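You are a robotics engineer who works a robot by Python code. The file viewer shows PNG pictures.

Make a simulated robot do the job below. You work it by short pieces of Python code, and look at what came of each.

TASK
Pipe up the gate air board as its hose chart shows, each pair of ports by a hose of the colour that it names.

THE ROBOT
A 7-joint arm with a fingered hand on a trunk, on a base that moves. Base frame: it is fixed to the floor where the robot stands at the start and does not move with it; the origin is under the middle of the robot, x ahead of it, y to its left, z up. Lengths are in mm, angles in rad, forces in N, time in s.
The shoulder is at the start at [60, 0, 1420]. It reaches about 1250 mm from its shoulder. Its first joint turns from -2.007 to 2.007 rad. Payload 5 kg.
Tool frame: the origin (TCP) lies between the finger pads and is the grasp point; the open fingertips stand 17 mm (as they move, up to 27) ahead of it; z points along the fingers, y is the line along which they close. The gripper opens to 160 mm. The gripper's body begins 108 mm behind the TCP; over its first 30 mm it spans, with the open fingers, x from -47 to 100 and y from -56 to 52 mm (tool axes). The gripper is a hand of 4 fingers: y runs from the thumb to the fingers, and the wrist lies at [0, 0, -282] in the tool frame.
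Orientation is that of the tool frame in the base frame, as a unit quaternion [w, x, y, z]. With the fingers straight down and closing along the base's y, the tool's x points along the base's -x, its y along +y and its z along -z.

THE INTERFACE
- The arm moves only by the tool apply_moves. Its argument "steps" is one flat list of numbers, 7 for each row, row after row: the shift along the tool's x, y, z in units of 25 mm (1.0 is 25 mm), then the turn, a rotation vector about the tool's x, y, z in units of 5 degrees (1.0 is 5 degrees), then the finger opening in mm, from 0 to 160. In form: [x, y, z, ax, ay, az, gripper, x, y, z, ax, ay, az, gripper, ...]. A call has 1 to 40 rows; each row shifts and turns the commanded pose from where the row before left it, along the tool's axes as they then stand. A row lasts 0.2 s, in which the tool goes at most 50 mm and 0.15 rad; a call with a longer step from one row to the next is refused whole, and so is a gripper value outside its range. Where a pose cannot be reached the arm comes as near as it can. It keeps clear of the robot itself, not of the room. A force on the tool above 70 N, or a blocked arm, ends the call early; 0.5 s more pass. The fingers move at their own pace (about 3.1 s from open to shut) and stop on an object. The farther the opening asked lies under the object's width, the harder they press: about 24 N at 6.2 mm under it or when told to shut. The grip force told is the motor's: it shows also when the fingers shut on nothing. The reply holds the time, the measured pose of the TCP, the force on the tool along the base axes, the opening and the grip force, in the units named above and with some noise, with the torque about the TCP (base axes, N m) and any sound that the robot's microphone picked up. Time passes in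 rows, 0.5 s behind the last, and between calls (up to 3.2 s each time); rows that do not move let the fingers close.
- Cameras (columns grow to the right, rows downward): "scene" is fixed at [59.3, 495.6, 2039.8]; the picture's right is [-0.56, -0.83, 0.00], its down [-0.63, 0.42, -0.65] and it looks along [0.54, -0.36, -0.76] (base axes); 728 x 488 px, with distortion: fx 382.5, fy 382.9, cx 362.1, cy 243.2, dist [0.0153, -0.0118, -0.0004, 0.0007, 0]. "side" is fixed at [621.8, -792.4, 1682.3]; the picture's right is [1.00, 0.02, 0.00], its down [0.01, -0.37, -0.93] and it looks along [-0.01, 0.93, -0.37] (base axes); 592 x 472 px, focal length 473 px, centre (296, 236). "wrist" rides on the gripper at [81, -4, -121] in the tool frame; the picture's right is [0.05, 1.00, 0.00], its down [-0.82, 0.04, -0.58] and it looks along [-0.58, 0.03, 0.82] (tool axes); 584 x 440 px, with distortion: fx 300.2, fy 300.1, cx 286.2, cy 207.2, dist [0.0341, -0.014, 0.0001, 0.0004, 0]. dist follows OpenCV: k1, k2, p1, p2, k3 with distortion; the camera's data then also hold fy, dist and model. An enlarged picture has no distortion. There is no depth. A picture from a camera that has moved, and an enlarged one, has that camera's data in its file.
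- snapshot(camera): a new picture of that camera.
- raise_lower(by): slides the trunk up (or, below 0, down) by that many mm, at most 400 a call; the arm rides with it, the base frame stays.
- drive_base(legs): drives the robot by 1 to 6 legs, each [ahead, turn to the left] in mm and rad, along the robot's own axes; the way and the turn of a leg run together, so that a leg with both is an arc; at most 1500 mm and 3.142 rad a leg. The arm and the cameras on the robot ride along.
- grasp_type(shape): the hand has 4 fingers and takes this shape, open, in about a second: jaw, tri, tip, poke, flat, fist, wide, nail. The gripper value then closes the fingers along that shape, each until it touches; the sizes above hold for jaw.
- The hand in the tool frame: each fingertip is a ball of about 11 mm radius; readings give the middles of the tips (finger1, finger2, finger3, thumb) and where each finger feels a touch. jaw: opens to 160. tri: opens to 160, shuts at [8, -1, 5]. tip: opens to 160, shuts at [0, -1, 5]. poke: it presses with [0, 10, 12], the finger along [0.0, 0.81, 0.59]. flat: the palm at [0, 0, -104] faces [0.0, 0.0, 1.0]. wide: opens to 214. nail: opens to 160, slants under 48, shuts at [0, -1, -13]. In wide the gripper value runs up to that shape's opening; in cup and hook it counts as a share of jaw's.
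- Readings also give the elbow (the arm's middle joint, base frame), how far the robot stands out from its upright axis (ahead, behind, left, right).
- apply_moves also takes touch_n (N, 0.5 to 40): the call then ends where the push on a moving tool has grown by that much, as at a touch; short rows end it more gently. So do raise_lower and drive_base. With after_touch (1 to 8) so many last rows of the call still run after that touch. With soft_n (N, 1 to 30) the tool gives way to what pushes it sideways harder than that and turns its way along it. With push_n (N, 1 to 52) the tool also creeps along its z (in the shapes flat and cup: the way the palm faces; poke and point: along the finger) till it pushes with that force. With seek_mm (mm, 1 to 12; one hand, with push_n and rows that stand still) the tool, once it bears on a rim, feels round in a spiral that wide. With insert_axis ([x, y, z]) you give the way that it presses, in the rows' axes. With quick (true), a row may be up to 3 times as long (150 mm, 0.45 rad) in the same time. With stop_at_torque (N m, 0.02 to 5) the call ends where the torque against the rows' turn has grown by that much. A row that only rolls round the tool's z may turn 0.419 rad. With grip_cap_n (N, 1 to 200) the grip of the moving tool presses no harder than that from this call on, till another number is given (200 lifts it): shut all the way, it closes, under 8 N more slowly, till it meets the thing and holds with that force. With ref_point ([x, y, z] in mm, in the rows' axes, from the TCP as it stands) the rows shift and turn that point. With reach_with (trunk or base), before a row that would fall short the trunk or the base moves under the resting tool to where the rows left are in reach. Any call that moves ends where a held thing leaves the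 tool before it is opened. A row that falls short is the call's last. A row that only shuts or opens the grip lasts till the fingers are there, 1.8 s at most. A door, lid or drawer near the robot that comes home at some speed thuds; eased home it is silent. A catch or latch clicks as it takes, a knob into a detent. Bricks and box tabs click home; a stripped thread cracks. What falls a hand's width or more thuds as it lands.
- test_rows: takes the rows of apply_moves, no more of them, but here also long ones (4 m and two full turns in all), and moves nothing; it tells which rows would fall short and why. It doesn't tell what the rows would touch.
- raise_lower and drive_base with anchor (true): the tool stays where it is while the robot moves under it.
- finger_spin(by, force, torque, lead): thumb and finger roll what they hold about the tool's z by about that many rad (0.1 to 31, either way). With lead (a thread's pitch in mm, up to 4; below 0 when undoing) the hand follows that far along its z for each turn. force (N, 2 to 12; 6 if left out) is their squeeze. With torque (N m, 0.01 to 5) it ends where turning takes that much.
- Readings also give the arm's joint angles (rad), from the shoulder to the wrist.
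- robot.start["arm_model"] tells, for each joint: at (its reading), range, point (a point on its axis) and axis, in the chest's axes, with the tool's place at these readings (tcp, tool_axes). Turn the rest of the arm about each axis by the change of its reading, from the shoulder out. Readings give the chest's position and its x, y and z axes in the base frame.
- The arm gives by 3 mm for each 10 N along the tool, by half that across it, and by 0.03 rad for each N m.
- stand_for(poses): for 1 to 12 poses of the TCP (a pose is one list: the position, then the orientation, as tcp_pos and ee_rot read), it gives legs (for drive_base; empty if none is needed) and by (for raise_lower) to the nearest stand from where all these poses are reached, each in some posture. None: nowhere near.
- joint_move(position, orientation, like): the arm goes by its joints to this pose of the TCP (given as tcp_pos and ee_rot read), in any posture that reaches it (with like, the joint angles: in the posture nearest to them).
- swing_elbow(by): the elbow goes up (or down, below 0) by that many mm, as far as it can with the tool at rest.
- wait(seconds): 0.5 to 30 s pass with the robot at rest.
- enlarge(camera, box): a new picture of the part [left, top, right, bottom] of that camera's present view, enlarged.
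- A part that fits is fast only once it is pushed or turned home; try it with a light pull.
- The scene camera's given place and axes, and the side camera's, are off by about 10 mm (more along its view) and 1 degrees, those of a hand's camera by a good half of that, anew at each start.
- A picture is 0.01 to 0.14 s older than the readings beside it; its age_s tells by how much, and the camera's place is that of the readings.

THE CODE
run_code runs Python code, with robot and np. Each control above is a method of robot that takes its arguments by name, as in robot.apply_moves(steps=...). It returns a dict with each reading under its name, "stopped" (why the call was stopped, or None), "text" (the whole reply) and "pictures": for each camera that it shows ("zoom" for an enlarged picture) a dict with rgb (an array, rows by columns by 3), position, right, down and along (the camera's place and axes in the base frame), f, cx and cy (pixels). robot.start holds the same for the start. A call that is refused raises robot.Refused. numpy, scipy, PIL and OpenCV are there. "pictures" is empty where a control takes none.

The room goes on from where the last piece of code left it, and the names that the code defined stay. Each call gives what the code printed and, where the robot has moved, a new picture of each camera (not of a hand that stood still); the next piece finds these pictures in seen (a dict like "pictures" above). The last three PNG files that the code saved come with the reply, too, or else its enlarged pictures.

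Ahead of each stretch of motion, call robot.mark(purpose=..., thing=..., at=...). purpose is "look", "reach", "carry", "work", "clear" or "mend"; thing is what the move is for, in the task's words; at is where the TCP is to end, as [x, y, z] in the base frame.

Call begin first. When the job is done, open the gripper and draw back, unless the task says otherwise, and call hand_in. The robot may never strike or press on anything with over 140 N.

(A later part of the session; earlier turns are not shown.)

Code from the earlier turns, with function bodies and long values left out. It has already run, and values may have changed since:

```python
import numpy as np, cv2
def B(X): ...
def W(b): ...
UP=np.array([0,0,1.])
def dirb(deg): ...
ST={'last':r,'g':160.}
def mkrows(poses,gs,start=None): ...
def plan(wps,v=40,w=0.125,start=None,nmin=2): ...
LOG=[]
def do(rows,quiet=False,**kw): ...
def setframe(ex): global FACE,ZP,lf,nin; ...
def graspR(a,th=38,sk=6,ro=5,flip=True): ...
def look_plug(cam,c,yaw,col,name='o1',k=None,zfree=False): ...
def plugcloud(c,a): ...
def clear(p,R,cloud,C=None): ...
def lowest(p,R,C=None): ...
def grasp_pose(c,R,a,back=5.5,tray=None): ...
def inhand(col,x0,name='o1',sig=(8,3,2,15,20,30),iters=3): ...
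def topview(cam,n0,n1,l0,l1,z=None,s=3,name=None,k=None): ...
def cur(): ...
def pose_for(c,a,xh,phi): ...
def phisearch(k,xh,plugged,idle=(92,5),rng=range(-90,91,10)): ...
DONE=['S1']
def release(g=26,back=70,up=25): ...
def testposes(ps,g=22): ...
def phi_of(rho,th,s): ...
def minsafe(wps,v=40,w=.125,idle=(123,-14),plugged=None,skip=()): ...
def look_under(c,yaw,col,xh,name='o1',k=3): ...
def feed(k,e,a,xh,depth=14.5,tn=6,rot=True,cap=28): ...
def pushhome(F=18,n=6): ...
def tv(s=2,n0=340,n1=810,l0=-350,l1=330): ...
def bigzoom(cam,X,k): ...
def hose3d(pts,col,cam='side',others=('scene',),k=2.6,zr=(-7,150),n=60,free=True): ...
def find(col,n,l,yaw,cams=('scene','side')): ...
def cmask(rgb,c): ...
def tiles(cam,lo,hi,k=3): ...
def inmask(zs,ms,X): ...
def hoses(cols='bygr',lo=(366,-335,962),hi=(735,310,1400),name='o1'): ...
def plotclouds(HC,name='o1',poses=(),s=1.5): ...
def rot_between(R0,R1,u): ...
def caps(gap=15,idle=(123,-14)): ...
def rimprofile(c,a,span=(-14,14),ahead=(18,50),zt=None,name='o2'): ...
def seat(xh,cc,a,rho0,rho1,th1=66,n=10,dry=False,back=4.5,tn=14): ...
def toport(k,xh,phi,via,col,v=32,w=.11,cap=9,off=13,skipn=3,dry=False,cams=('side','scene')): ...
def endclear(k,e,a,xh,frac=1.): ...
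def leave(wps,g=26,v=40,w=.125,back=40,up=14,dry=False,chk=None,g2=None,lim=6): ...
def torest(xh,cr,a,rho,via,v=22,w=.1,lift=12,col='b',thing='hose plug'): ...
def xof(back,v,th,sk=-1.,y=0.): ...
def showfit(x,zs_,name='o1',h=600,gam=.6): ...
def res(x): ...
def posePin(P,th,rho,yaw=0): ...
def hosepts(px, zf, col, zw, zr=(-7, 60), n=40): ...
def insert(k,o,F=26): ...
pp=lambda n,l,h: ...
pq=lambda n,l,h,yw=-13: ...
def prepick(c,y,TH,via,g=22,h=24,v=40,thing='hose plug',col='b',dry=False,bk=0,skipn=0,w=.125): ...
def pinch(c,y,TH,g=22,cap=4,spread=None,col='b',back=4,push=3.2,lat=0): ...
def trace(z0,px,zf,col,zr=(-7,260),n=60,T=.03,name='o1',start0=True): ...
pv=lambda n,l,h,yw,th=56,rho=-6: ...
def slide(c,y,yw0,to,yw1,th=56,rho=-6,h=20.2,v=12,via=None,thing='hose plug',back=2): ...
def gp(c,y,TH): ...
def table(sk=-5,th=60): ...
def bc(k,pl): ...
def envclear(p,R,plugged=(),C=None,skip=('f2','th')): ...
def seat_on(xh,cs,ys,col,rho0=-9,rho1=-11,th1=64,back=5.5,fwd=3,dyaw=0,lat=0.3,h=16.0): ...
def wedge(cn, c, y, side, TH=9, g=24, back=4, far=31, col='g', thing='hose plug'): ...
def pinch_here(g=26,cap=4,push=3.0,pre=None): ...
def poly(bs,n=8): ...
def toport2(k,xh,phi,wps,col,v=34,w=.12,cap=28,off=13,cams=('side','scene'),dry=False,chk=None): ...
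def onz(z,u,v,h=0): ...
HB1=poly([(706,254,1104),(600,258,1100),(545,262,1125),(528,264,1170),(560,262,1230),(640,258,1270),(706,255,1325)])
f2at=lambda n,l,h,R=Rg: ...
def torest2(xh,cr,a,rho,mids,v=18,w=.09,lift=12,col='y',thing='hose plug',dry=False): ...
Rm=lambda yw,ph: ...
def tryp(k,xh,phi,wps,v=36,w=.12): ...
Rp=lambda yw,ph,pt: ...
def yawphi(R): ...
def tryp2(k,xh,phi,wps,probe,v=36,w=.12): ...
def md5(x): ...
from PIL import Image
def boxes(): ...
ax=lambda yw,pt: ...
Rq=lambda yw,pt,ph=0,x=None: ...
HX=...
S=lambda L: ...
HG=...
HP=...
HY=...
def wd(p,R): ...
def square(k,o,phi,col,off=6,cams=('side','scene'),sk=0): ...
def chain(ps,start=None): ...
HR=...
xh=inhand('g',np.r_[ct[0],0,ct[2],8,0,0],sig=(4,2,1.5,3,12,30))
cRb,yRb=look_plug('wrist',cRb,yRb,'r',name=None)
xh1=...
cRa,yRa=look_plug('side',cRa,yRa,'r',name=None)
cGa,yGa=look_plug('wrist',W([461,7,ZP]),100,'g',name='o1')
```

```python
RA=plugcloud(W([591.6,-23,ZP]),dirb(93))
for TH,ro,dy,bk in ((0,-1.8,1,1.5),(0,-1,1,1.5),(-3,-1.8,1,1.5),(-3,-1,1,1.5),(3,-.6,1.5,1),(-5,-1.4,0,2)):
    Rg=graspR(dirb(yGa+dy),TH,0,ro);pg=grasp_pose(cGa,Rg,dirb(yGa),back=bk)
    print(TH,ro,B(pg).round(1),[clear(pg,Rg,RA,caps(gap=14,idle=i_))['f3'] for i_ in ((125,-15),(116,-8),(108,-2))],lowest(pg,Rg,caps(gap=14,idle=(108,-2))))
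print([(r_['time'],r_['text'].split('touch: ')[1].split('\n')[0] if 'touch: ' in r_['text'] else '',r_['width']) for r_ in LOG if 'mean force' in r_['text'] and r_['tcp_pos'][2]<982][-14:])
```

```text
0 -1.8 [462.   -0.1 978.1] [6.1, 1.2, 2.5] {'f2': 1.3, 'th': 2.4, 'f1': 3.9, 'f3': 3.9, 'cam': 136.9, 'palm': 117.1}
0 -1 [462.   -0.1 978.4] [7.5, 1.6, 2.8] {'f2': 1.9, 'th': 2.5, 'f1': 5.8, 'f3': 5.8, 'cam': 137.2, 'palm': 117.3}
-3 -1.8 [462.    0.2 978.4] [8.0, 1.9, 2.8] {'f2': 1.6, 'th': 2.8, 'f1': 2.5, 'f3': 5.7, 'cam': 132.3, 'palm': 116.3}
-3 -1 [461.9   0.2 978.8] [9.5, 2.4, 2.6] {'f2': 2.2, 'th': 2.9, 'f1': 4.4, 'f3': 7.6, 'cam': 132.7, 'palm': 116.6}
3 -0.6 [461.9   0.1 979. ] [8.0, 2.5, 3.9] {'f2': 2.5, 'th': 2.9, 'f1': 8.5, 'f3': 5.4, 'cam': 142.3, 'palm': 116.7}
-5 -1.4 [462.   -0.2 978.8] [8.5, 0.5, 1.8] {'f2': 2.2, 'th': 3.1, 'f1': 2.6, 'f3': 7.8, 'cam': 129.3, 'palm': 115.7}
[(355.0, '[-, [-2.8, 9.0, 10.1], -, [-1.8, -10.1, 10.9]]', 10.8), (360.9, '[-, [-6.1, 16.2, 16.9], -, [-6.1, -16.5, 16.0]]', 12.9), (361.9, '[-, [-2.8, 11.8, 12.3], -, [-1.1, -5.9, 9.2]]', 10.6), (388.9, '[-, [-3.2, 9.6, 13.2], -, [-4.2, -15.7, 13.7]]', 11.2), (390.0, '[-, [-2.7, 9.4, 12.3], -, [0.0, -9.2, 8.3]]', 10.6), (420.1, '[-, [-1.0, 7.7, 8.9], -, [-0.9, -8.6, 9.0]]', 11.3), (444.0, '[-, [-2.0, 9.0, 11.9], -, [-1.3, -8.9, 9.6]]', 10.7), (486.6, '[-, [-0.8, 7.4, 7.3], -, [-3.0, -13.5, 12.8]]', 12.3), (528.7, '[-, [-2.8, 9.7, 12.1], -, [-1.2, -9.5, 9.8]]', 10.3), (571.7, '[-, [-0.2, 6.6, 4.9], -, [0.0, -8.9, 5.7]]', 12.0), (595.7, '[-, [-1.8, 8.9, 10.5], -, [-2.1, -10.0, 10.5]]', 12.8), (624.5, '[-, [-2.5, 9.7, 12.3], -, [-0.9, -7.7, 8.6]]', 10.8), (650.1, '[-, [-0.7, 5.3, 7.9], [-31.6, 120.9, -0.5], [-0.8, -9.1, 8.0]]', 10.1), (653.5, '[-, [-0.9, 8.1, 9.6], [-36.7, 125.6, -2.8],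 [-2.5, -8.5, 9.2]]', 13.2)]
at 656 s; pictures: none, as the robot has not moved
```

```python
Rg=graspR(dirb(yGa+.5),3,0,-.8);pg=grasp_pose(cGa,Rg,dirb(yGa),back=1);p,R=cur()
ps=plan([(pg+UP*2.5,Rg)],v=6,w=.06,start=(p,R));r=do(mkrows(ps,[21]*len(ps),start=(p,R)),quiet=True);print(B(r['tcp_pos']).round(1),r['ft_force'])
r=pinch_here(21,cap=4,push=3)
p,R=cur();ct=R.T@(cGa-p);xh=inhand('g',np.r_[ct[0],0,ct[2],3,0,0],sig=(4,2,1.5,3,12,30))
```

```text
[460.5  -0.9 981.7] [0.2, 0.1, 0.4]
stopped: None | B [461.1  -0.3 978.2]
{'time': 659.6, 'tcp_pos': [440.3, 136.9, 978.2], 'ft_force': [-0.6, -0.6, 3.0], 'wrist_torque': [-0.07, 0.06, 0.0], 'width': 13.5, 'grasp_force': 3.7, 'fingertips': [[30.9, 119.6, -11.5], [-0.5, 15.6, 6.5], [-30.2, 120.4, -11.2], [-0.4, -19.1, 3.6]], 'joint angles': [-0.354, 1.241, -0.038, 2.162, -0.353, -0.255, 0.169], 'elbow': [515.2, 166.7, 1716.1]}
['mean force: [-0.35, -0.29, 2.04]', 'touch: [-, [0.0, 6.7, 7.0], -, [-5.2, -15.0, 14.2]]', "joints allow a turn about the tool's z of: [5.061, -4.189]", 'stops so far: 1, the hardest at 77 N']
in hand [ 1.2 -0.4 10.7  1.6  0.9 -1.8] fit 162 tip [454.9  26.1 968.2] pitch 1.4 yaw 101.2
at 660 s; pictures: scene, wrist, side, o1.png
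```

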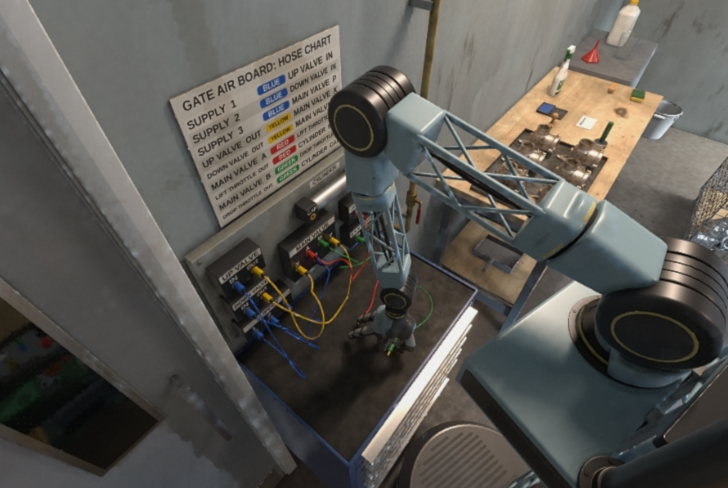

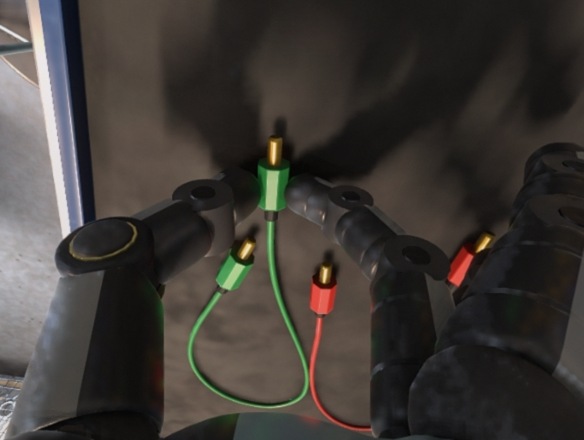

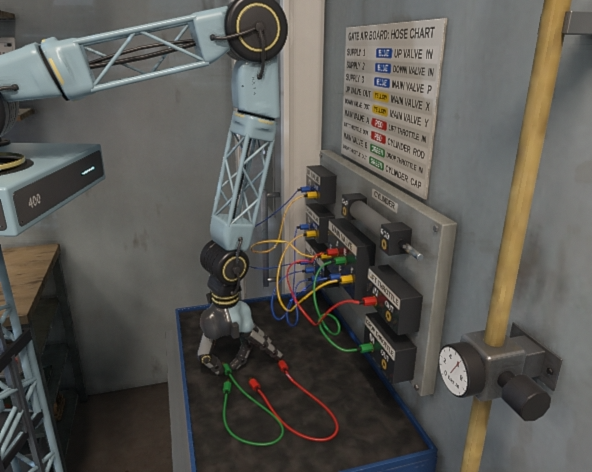

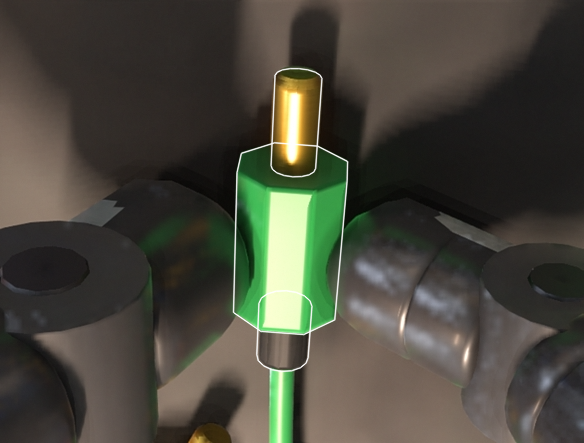

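```python
p,R=cur();dn=[float(x) for x in R.T@(-UP)]
r=do([0,0,0,0,0,0,0]*3,push_n=2.5,insert_axis=dn,grip_cap_n=4.5)
xh=inhand('g',xh,sig=(4,2,1.5,3,12,30))
```

```text
stopped: None | B [461.   -0.2 978.6]
{'time': 660.7, 'tcp_pos': [440.2, 137.0, 978.6], 'ft_force': [-1.2, -0.4, 3.1], 'wrist_torque': [-0.04, 0.02, -0.01], 'width': 10.5, 'grasp_force': 5.0, 'fingertips': [[29.7, 106.5, -0.8], [-0.5, 15.6, 6.5], [-30.1, 107.1, -2.1], [0.1, -17.8, 3.6]], 'joint angles': [-0.354, 1.239, -0.038, 2.162, -0.353, -0.257, 0.169], 'elbow': [517.1, 165.0, 1717.1]}
['mean force: [-0.44, -0.4, 3.24]', 'touch: [-, [-0.6, 7.5, 9.3], -, [-3.3, -12.1, 12.2]]', "joints allow a turn about the tool's z of: [5.061, -4.363]", 'stops so far: 1, the hardest at 77 N']
in hand [ 1.2 -0.3 11.2  0.2  0.6  1.3] fit 113 tip [454.7  26.2 968.8] pitch 2.8 yaw 101.5
at 661 s; pictures: scene, wrist, side, o1.png
```

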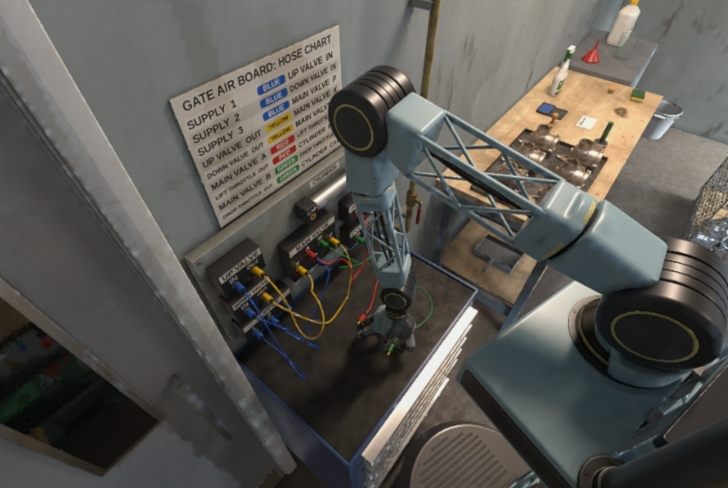

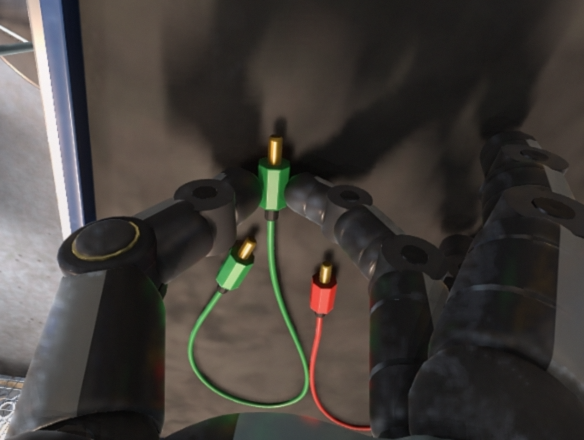

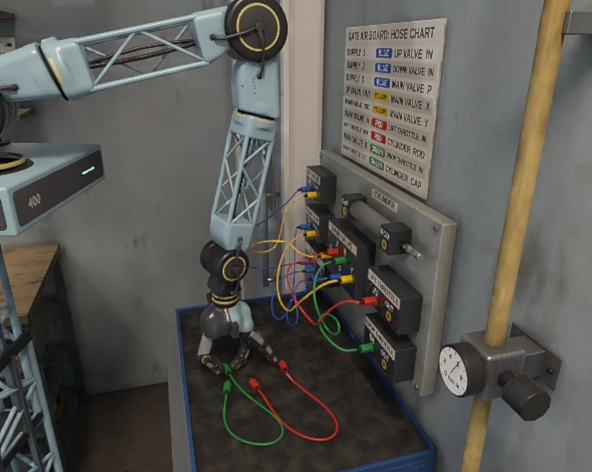

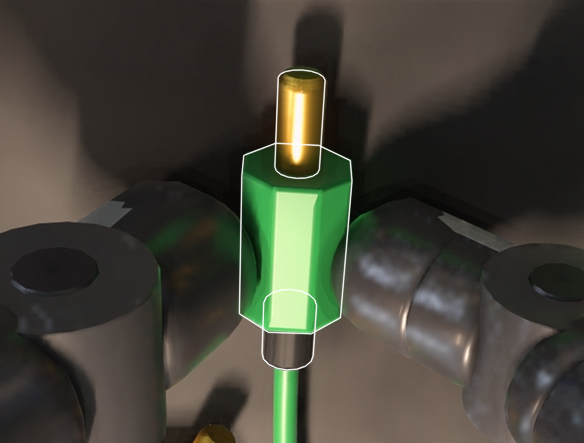

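```python
cRb,yRb=look_plug('wrist',cRb,yRb,'r',name=None);xh[3]=2.5
xh1=torest2(xh,cRb+dirb(yRb)*2+UP*16.4,dirb(yRb),-9,[([467,-8,1003],.4,0),([498,-55,1008],.9,0)],col='g',thing='green hose plug',v=16)
if xh1 is not None: cs,ys2=look_under(cRb,yRb,'r',xh1,name='o2')
```

```text
wrist plug [512.9 -71.9 103.6] moved [ 0.2 -0.1] fit 116
12 min 2 (19.0, 'f1/tray')
stopped: None | B [ 512.6  -70.9 1002.5]
{'time': 663.3, 'tcp_pos': [510.5, 84.8, 1002.5], 'ft_force': [-0.4, 0.0, -0.2], 'wrist_torque': [0.0, -0.02, -0.01], 'width': 10.5, 'grasp_force': 4.5, 'fingertips': [[30.1, 102.3, 0.2], [0.5, 15.5, 6.7], [-29.4, 102.5, 0.9], [0.1, -17.8, 3.6]], 'joint angles': [-0.208, 1.194, -0.082, 2.168, -0.475, -0.384, 0.089], 'elbow': [531.6, 95.6, 1740.7]}
['touch: [-, [-0.1, 8.4, 8.0], -, [-0.3, -8.4, 8.1]]', "joints allow a turn about the tool's z of: [5.236, -3.665]", 'stops so far: 1, the hardest at 77 N']
in hand [ 0.9 -0.3 11.8 -1.9  0.6 -0.6] fit 171 tip [506.5 -46.  993.5] pitch 4.4 yaw 104.0
under [512.5 -72.7 105.1] moved [-0.4 -0.8] fit 26 held [512.7 -71.  991.5]
at 664 s; pictures: scene, wrist, side, o1.png, o2.png
```

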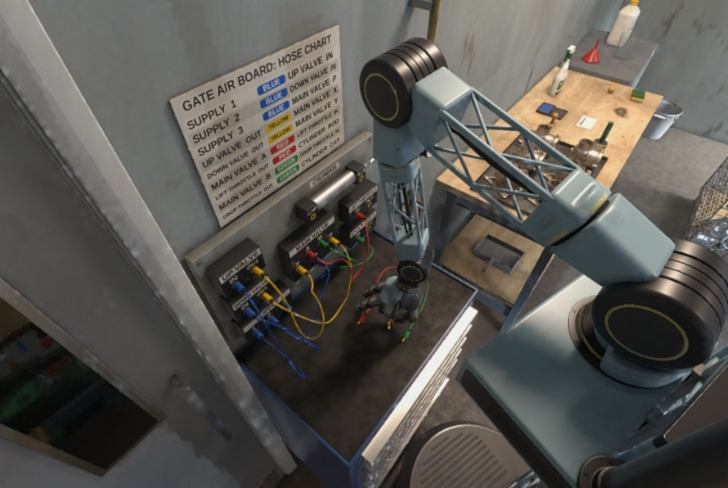

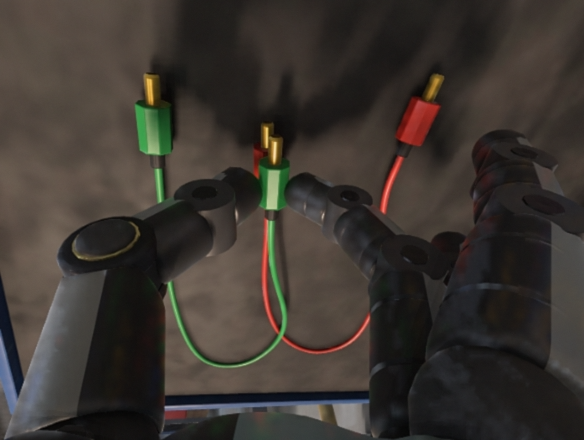

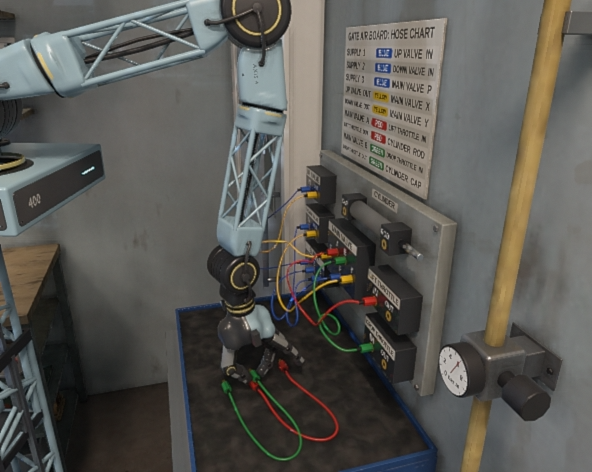

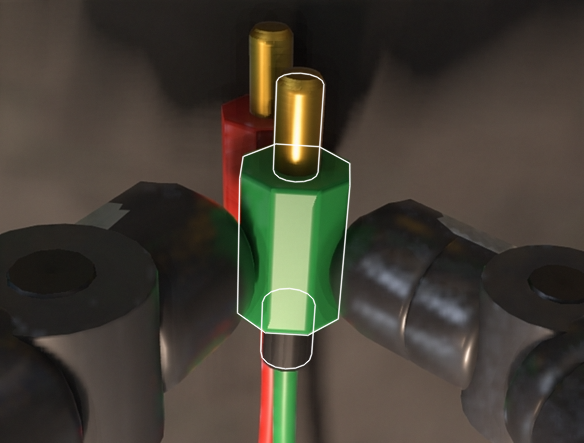

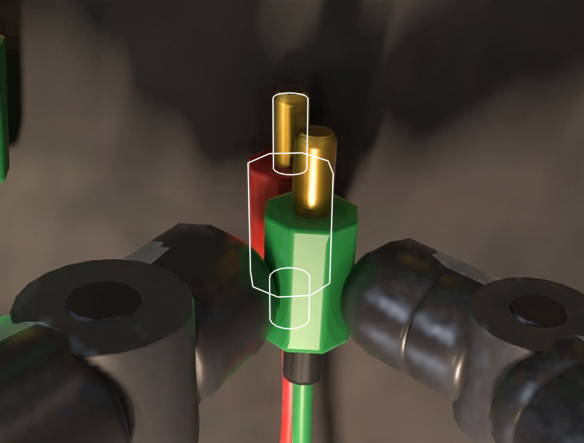

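```python
xh1[3]=1.5
xh=seat_on(xh1,cs,104.3,'g',th1=62,back=6,fwd=2.5)
if xh is not None: phisearch('TO',xh,DONE,idle=(94,4.5),rng=range(0,101,10))
```

```text
low {'f2': 16.1, 'th': 7.9, 'f1': 68.5, 'f3': 16.3, 'cam': 111.5, 'palm': 26.8} env (np.float64(26.7), 'palm', 'tray') (np.float64(46.2), 'f1', 'tray')
stopped: None | B [514.7 -78.5 985.2]
{'time': 667.8, 'tcp_pos': [514.8, 78.2, 985.2], 'ft_force': [0.5, -0.5, -0.5], 'wrist_torque': [-0.05, 0.0, 0.03], 'width': 8.1, 'grasp_force': 2.0, 'fingertips': [[29.3, 117.3, -8.3], [0.2, 14.8, 6.0], [-30.6, 118.3, -9.9], [-0.7, -15.8, 3.4]], 'joint angles': [0.257, 1.534, -0.01, 1.538, -2.265, -1.152, 1.407], 'elbow': [543.2, -126.8, 1570.0]}
['touch: [-, [-0.1, 8.1, 5.9], -, [-0.6, -7.5, 5.5]]', "joints allow a turn about the tool's z of: [1.745, -4.712]", 'stops so far: 1, the hardest at 77 N']
in hand [ 0.5 -0.   9.5 56.8 -2.9  5.8] fit 20 tip [506.5 -46.4 983.2] pitch 5.0 yaw 106.1
TO 0:11(th/TI) 10:17(th/TI) 20:23(th/TI) 30:23(th/drop) 40:23(th/drop) 50:23(th/drop) 60:23(th/drop) 70:23(th/drop) 80:23(th/drop) 90:23(th/drop) 100:23(th/drop)
at 668 s; pictures: scene, wrist, side, o1.png
```

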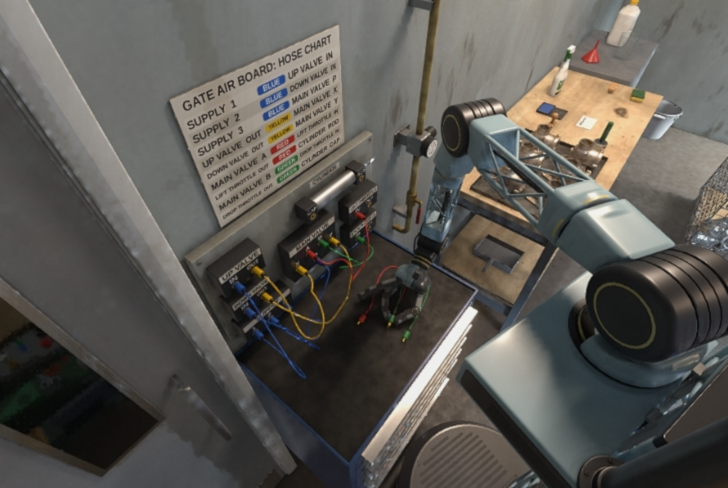

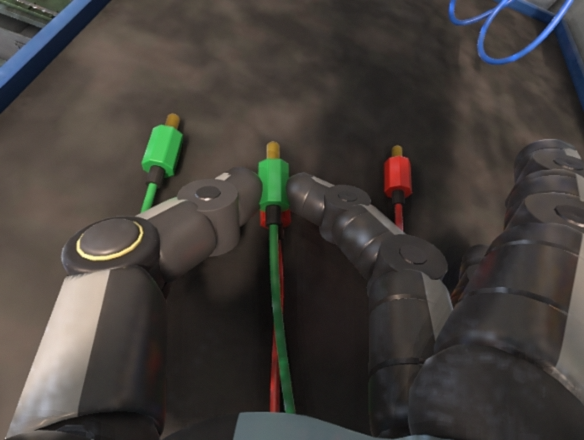

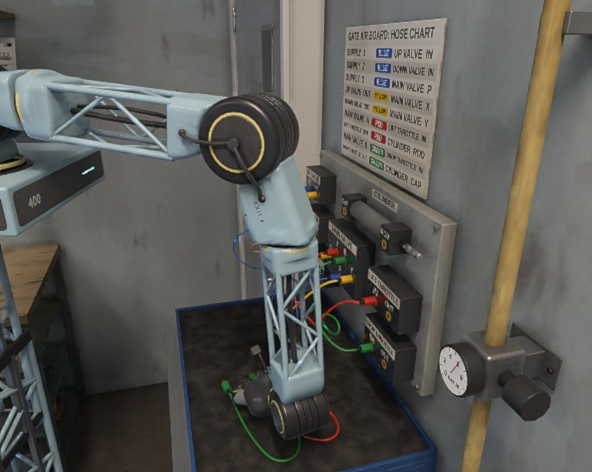

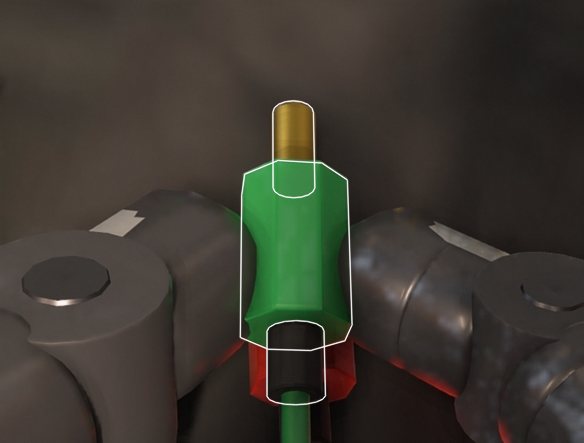

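```python
HG2=np.vstack([HG,poly([B(HG[-1]),(690,-182,1104),(704,-185.5,1104)])])
HALL=np.vstack([HX,HY,HB1,HG2,HP,HR]);p,R=cur();CH=np.array(ST['last']['chest position'])
wps=[(p+W([0,-2,26]),R),(W([548,-150,1065]),Rp(68,4,6)),(W([620,-228,1105]),Rp(22,20,4))]
print(tryp('TO',xh,25,wps));toport2('TO',xh,25,wps,'g',dry=True,chk=HALL,v=36)
```

```text
(21, 'every row is in reach fingertips at the last pose, as now bent (base frame): [[800.0, -132.0, 1077.0], [770.0,')
20 min 8 (5.4, 'f1/TI') [13.4, 31.7, 39.5, 44.1, 46.9, 38.4, 19.7, 10.4, 5.4, 19.1, 41.3, 53.5, 51.3, 48.7, 39.7, 34.4, 33.2, 33.8, 25.0, 22.5]
hose [61.6, 53.6, 45.9, 42.2, 36.9, 30.9, 29.3, 30.9, 34.5, 44.6, 60.7, 73.1, 66.2, 57.8, 48.7, 41.5, 36.7, 37.5, 35.8, 33.7]
every row is in reach
fingertips at the last pose, as now bent (base frame): [[771.0, -141.0, 1077.0], [741.0, -40.0, 1098.0], [732.0, -127.0, 1034.0], [733.0, -15.0, 1114.0]]
at 668 s; pictures: scene, wrist, side
```

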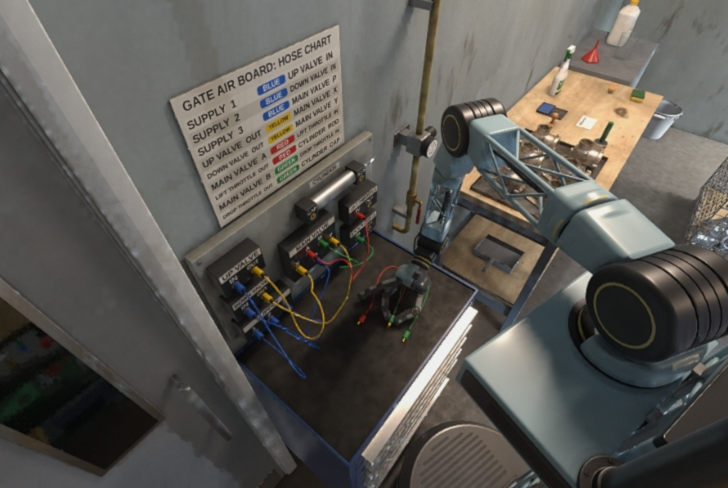

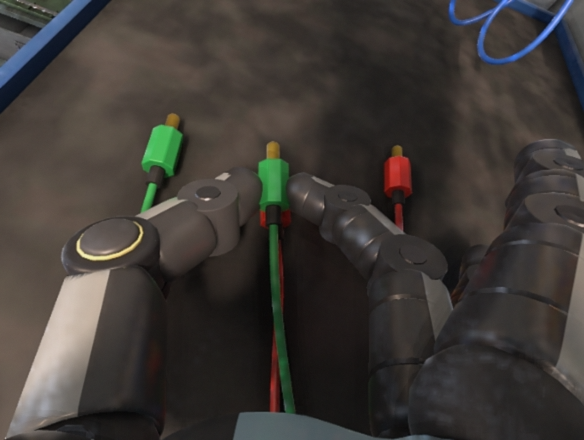

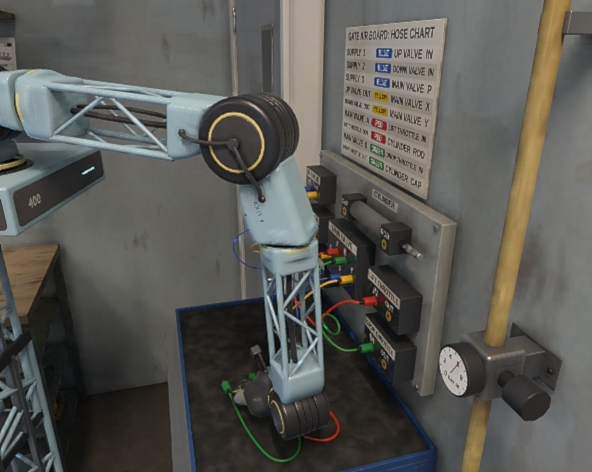

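```python
wps=[(p+W([0,-2,26]),R),(W([532,-150,1065]),Rp(64,4,6)),(W([615,-230,1105]),Rp(20,20,4))]
print(tryp('TO',xh,25,wps));o=toport2('TO',xh,25,wps,'g',chk=HALL,v=36)
```

```text
(21, 'every row is in reach fingertips at the last pose, as now bent (base frame): [[800.0, -132.0, 1077.0], [770.0,')
20 min 19 (22.5, 'th/LI') [13.4, 31.6, 39.0, 43.5, 46.1, 47.7, 36.7, 30.2, 24.0, 26.1, 41.1, 61.6, 62.6, 58.3, 46.1, 37.1, 33.7, 33.8, 25.0, 22.5]
hose [61.6, 53.8, 47.6, 45.9, 44.1, 40.9, 41.5, 45.2, 48.1, 53.0, 64.6, 81.8, 79.0, 67.2, 55.7, 45.3, 37.7, 37.5, 35.8, 33.7]
stopped: None | B [ 692.9 -248.  1107. ]
{'time': 672.3, 'tcp_pos': [735.3, -30.6, 1107.0], 'ft_force': [0.8, 0.4, 0.2], 'wrist_torque': [-0.01, 0.0, 0.0], 'width': 6.9, 'grasp_force': 24.3, 'fingertips': [[29.8, 102.3, 2.5], [0.3, 12.6, 5.3], [-29.8, 94.9, 5.2], [0.5, -13.8, 3.2]], 'joint angles': [0.534, 1.29, 0.202, 1.95, -0.92, -0.941, 1.953], 'elbow': [488.7, -244.2, 1704.7]}
['touch: [-, [-0.4, 7.8, 5.1], -, [-0.6, -8.0, 3.3]]', "joints allow a turn about the tool's z of: [2.967, -5.236]", 'stops so far: 1, the hardest at 77 N']
err [-0.4 -0.5 -1.1] [ 0.07 -0.1  -0.02]
in hand [ 0.7 -0.5  8.6 56.9 -3.8  8.5] fit 9 tip [ 724.1 -248.2 1103.6] pitch 0.4 yaw 0.8
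wrist ring off [0.9 0.2] q 0.67; side ring off [-0.  -0.2] q 0.52; scene ring off [-0.1  0. ] q 0.54; side depth -0.6 score 0.7 lever 0.32; scene depth -1.2 score 0.58 lever 0.77; 
port - tip [16.1  2.2 -1. ] depth shift -1.0
at 673 s; pictures: scene, wrist, side, o1.png, o2.png
```

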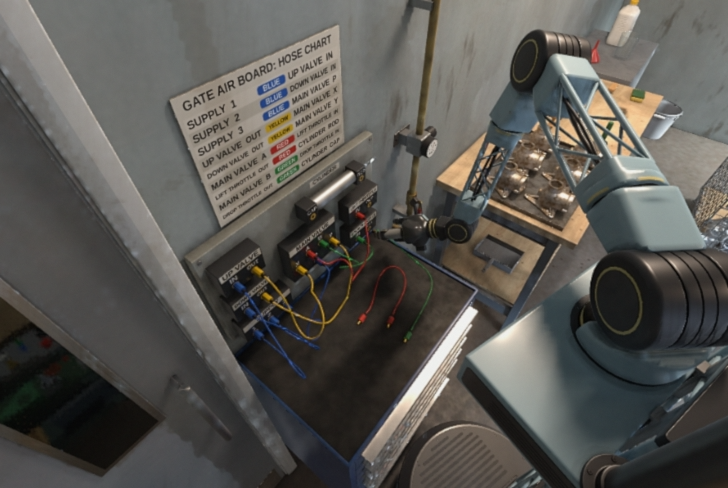

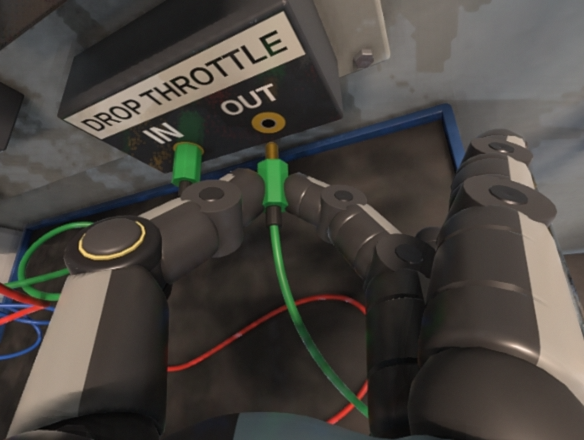

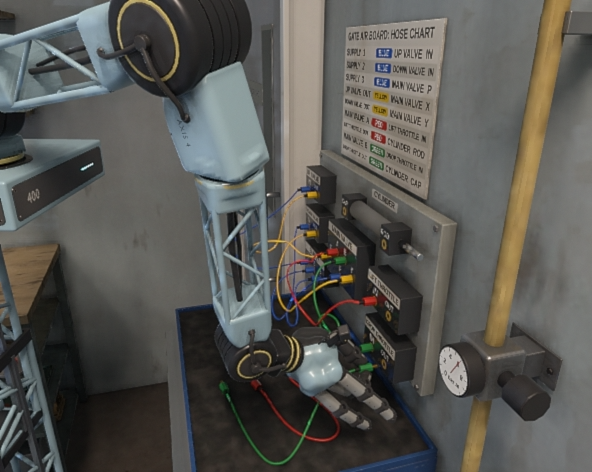

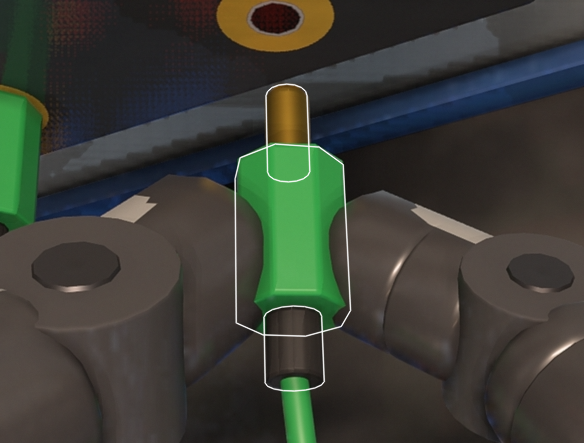

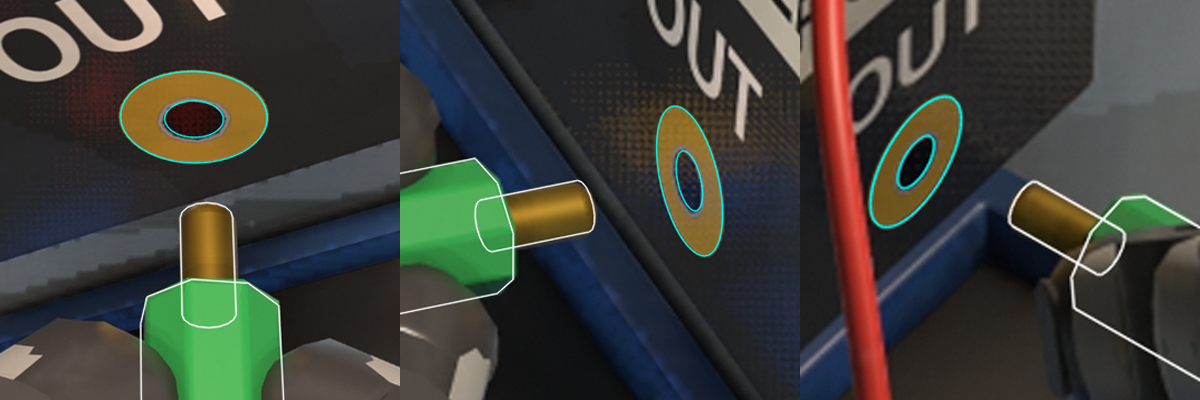

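```python
r=insert('TO',o,F=22)
```

```text
{'f2': (3.9, 'drop'), 'th': (1.1, 'drop'), 'f1': (49.2, 'plate'), 'f3': (61.0, 'drop'), 'cam': (69.9, 'lift'), 'palm': (60.3, 'LI')}
stopped: stopped in row 11: the force on the tool changed by as much as was asked; the commanded pose now lies on the row's line, as far along as the tool got | B [ 716.6 -245.2 1107.7]
{'time': 675.4, 'tcp_pos': [757.1, -20.9, 1107.7], 'ft_force': [-0.1, -0.9, 0.7], 'wrist_torque': [0.04, -0.03, -0.04], 'width': 6.9, 'grasp_force': 24.4, 'fingertips': [[29.8, 102.3, 2.5], [0.3, 12.6, 5.3], [-29.8, 94.9, 5.2], [0.5, -13.8, 3.2]], 'joint angles': [0.51, 1.29, 0.223, 1.915, -0.885, -0.899, 1.969], 'elbow': [493.1, -231.4, 1703.1]}
['touch: [-, [-0.3, 8.5, 4.5], -, [-0.5, -8.2, 4.4]]', "joints allow a turn about the tool's z of: [2.967, -5.236]", 'stops so far: 1, the hardest at 77 N', "stopped in row 11: the force on the tool changed by as much as was asked; the commanded pose now lies on the row's line, as far along as the tool got"]
stem in by 9.4
stopped: None | B [ 721.7 -245.2 1106.3]
{'time': 676.7, 'tcp_pos': [762.0, -19.3, 1106.3], 'ft_force': [-19.9, -4.5, -2.7], 'wrist_torque': [0.0, 0.02, 0.15], 'width': 7.6, 'grasp_force': 24.0, 'fingertips': [[29.8, 102.3, 2.5], [0.1, 12.8, 4.8], [-29.8, 94.9, 5.2], [0.2, -13.2, 3.4]], 'joint angles': [0.506, 1.29, 0.229, 1.901, -0.888, -0.88, 1.981], 'elbow': [490.8, -229.2, 1702.7]}
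['mean force: [-11.92, -3.89, -1.18]', 'touch: [-, [-0.1, 8.3, 5.4], -, [1.4, -10.2, 8.3]]', "joints allow a turn about the tool's z of: [2.967, -5.236]", 'heard: snap', 'stops so far: 1, the hardest at 77 N']
['S1', 'S2', 'DI', 'UI', 'P', 'S3', 'Y', 'DO', 'B', 'TI', 'X', 'UO', 'A', 'LI', 'TO']
at 677 s; pictures: scene, wrist, side, o2.png
```

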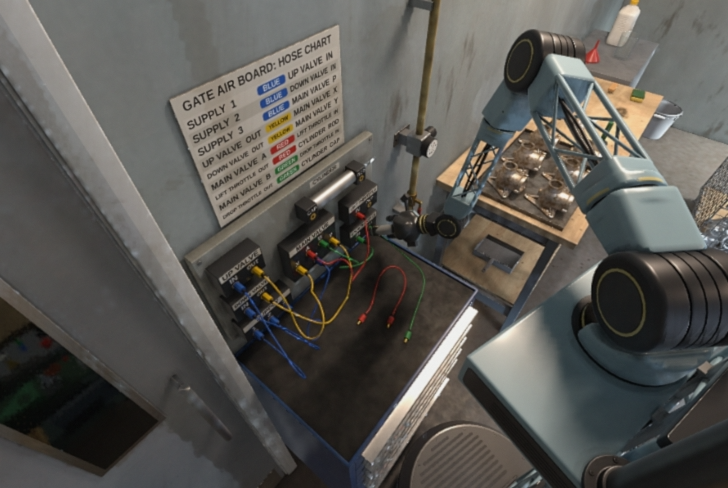

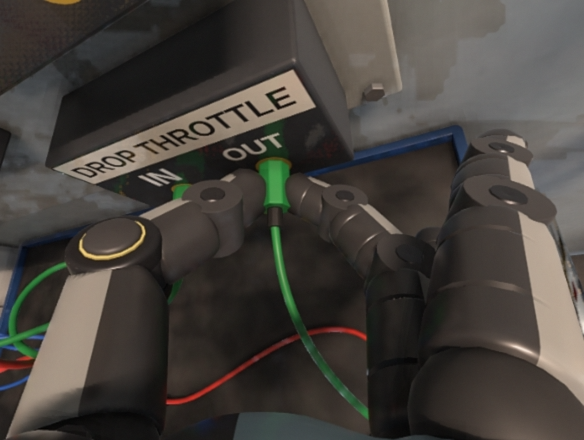

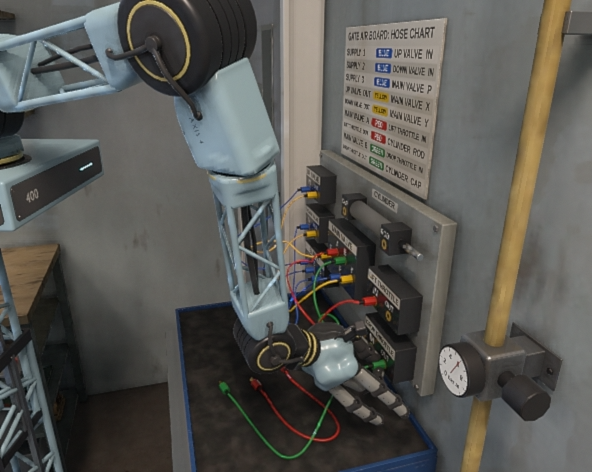

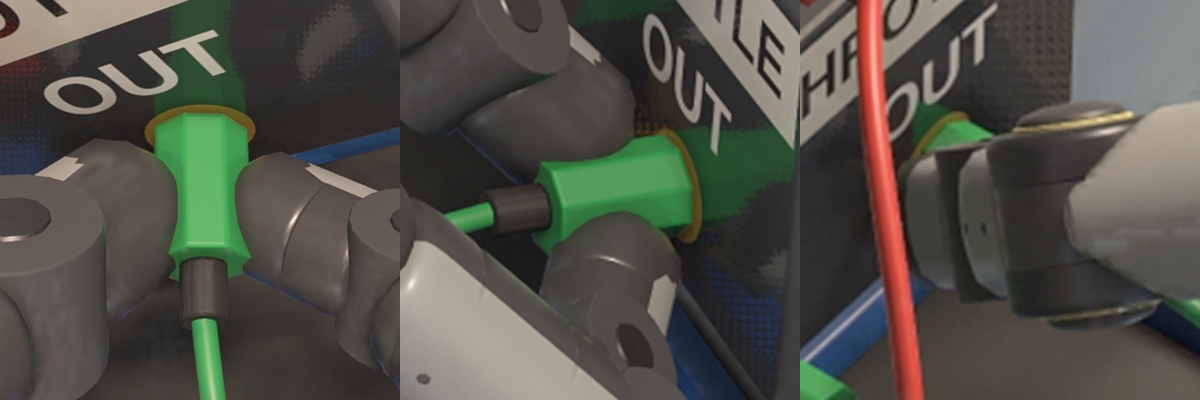

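```python
cGb,yGb=find('g',452,-68,108);cRb,yRb=find('r',512,-72,104);cRa,yRa=find('r',591,-23,93)
Image.fromarray(topview('side',380,760,-360,60,s=2.2)).save('o1.png')
HT=poly([(680,-245,1102),(640,-252,1075),(605,-265,1030),(575,-275,985),(545,-262,963),(500,-190,963),(470,-110,965)])
HALL=np.vstack([HX,HY,HB1,HG2,HP,HR,HT[8:]])
p,R=cur();b0=B(p);a=dirb(yGb);Rg=graspR(a,9,0,-1.8);pg=grasp_pose(cGb,Rg,a,back=4);CH=np.array(ST['last']['chest position'])
print([clear(pg,Rg,np.vstack([plugcloud(cRa,dirb(yRa)),plugcloud(cRb,dirb(yRb)),poly([(592,-45,968),(596,-70,965),(607,-110,963)])]),caps(gap=21,idle=i_)) for i_ in ((125,-15),(108,-2))])
wps=[(W(b0+[-95,8,55]),Rp(10,18,12)),(W([510,-170,1130]),Rp(52,6,34)),(W([458,-90,1055]),Rp(92,0,46)),(pg+UP*26,Rg)]
leave(wps,g=21,g2=21,back=36,up=10,chk=HALL,dry=True,v=44,w=.13);print([round(wd(*x)) for x in plan(wps,44,.13)])
```

```text
scene plug [443.8 -64.3 104.5] moved [-8.2  3.7] fit 91
side plug [443.5 -65.1 103.9] moved [-8.5  2.9] fit 23
scene plug [515.8 -72.5 107.5] moved [ 3.8 -0.5] fit 73
side plug [515.8 -73.5 106.2] moved [ 3.8 -1.5] fit 29
scene plug [591.5 -22.6  94. ] moved [0.5 0.4] fit 36
side plug [609.3 -41.1  31.8] moved [ 18.3 -18.1] fit 8
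[{'f2': 15.2, 'th': 70.9, 'f1': 19.1, 'f3': 15.7, 'cam': 146.7, 'palm': 104.9}, {'f2': 15.2, 'th': 70.9, 'f1': 32.3, 'f3': 21.1, 'cam': 146.7, 'palm': 104.9}]
rows 24 min clear 0 (25.2, 'th/LI') [25.2, 33.0, 43.8, 60.0, 78.4, 94.6, 97.1, 88.1, 75.8, 62.9, 48.7, 46.4, 59.6, 66.7, 79.4, 71.1, 48.6, 33.2, 28.1, 28.1]
hose [31.7, 35.5, 50.9, 58.3, 63.0, 66.6, 71.7, 79.0, 87.9, 74.8, 61.4, 51.5, 50.1, 51.9, 41.3, 40.9, 51.8, 60.4, 70.8, 55.9, 49.3, 48.0, 48.0]
[620, 596, 571, 560, 555, 552, 549, 547, 546, 544, 541, 534, 528, 523, 520, 519, 519, 522, 527, 528]
at 677 s; pictures: scene, wrist, side, o1.png
```

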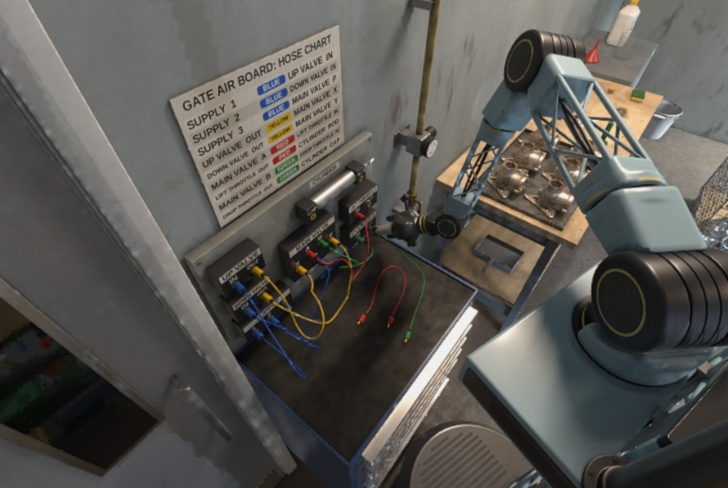

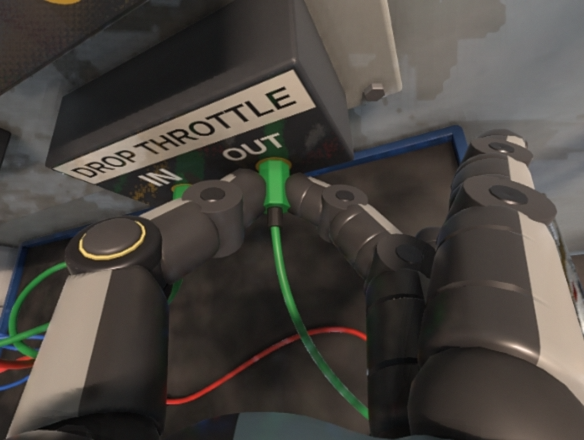

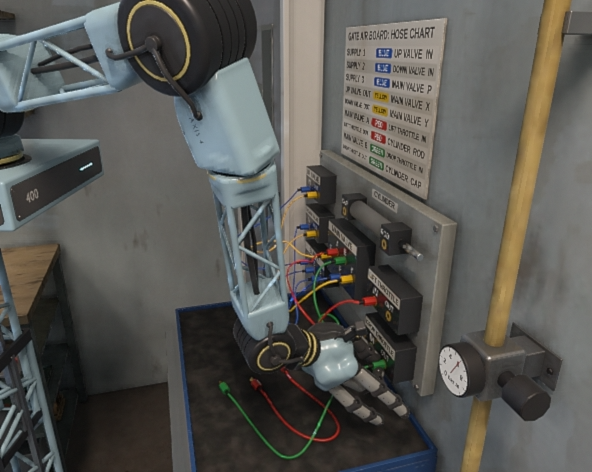

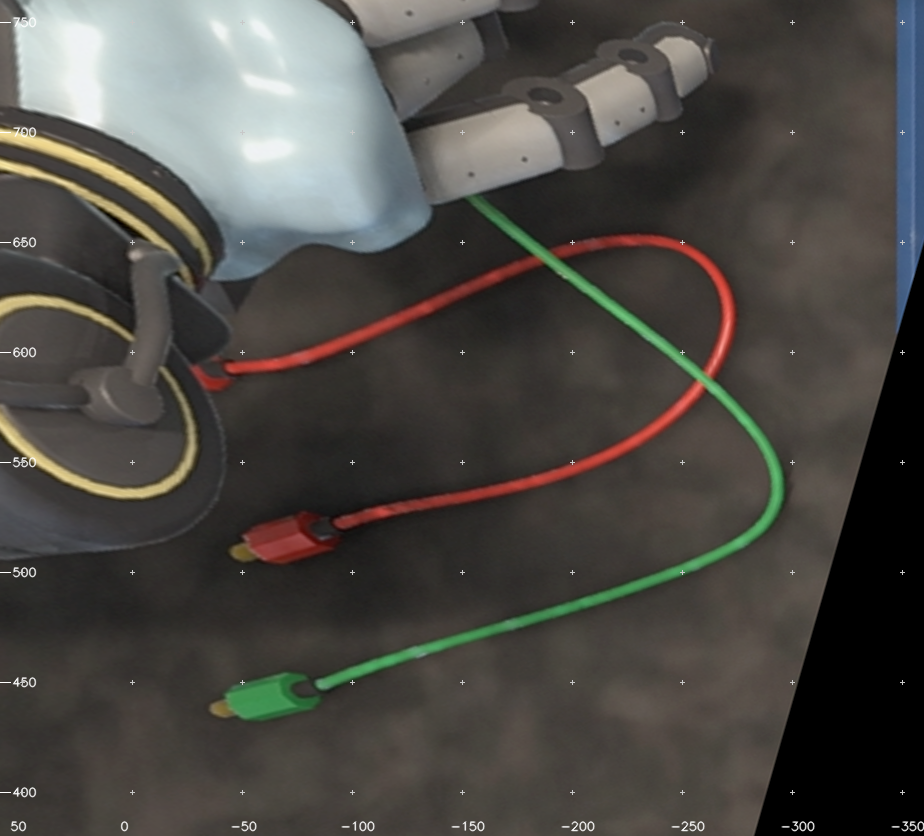

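```python
r=leave(wps,g=21,g2=21,back=36,up=10,v=44,w=.13)
if r: cGb,yGb=look_plug('wrist',cGb,yGb,'g');cRb,yRb=look_plug('wrist',cRb,yRb,'r',name='o2')
```

```text
rows 24 min clear 0 (25.2, 'th/LI') [25.2, 33.0, 43.8, 60.0, 78.4, 94.6, 97.1, 88.1, 75.8, 62.9, 48.7, 46.4, 59.6, 66.7, 79.4, 71.1, 48.6, 33.2, 28.1, 28.1]
stopped: None | B [ 446.7  -67.3 1002.5]
{'time': 681.8, 'tcp_pos': [446.5, 68.7, 1002.5], 'ft_force': [-0.1, 0.4, 0.2], 'wrist_torque': [0.04, -0.02, 0.0], 'width': 20.5, 'grasp_force': 0.1, 'fingertips': [[30.1, 121.3, -12.8], [0.6, 21.4, 5.8], [-29.7, 124.8, -14.6], [0.7, -23.0, 3.6]], 'joint angles': [0.339, 1.295, 0.389, 2.168, -2.119, 0.323, 1.405], 'elbow': [530.1, -147.6, 1702.7]}
["joints allow a turn about the tool's z of: [2.094, -5.236]", 'stops so far: 1, the hardest at 77 N']
err [ 1.6  1.7 -2.5]
wrist plug [445.7 -65.6 104.1] moved [ 1.9 -1.3] fit 31
wrist plug [519.1 -75.  109.6] moved [ 3.2 -2.5] fit 43
at 682 s; pictures: scene, wrist, side, o1.png, o2.png
```

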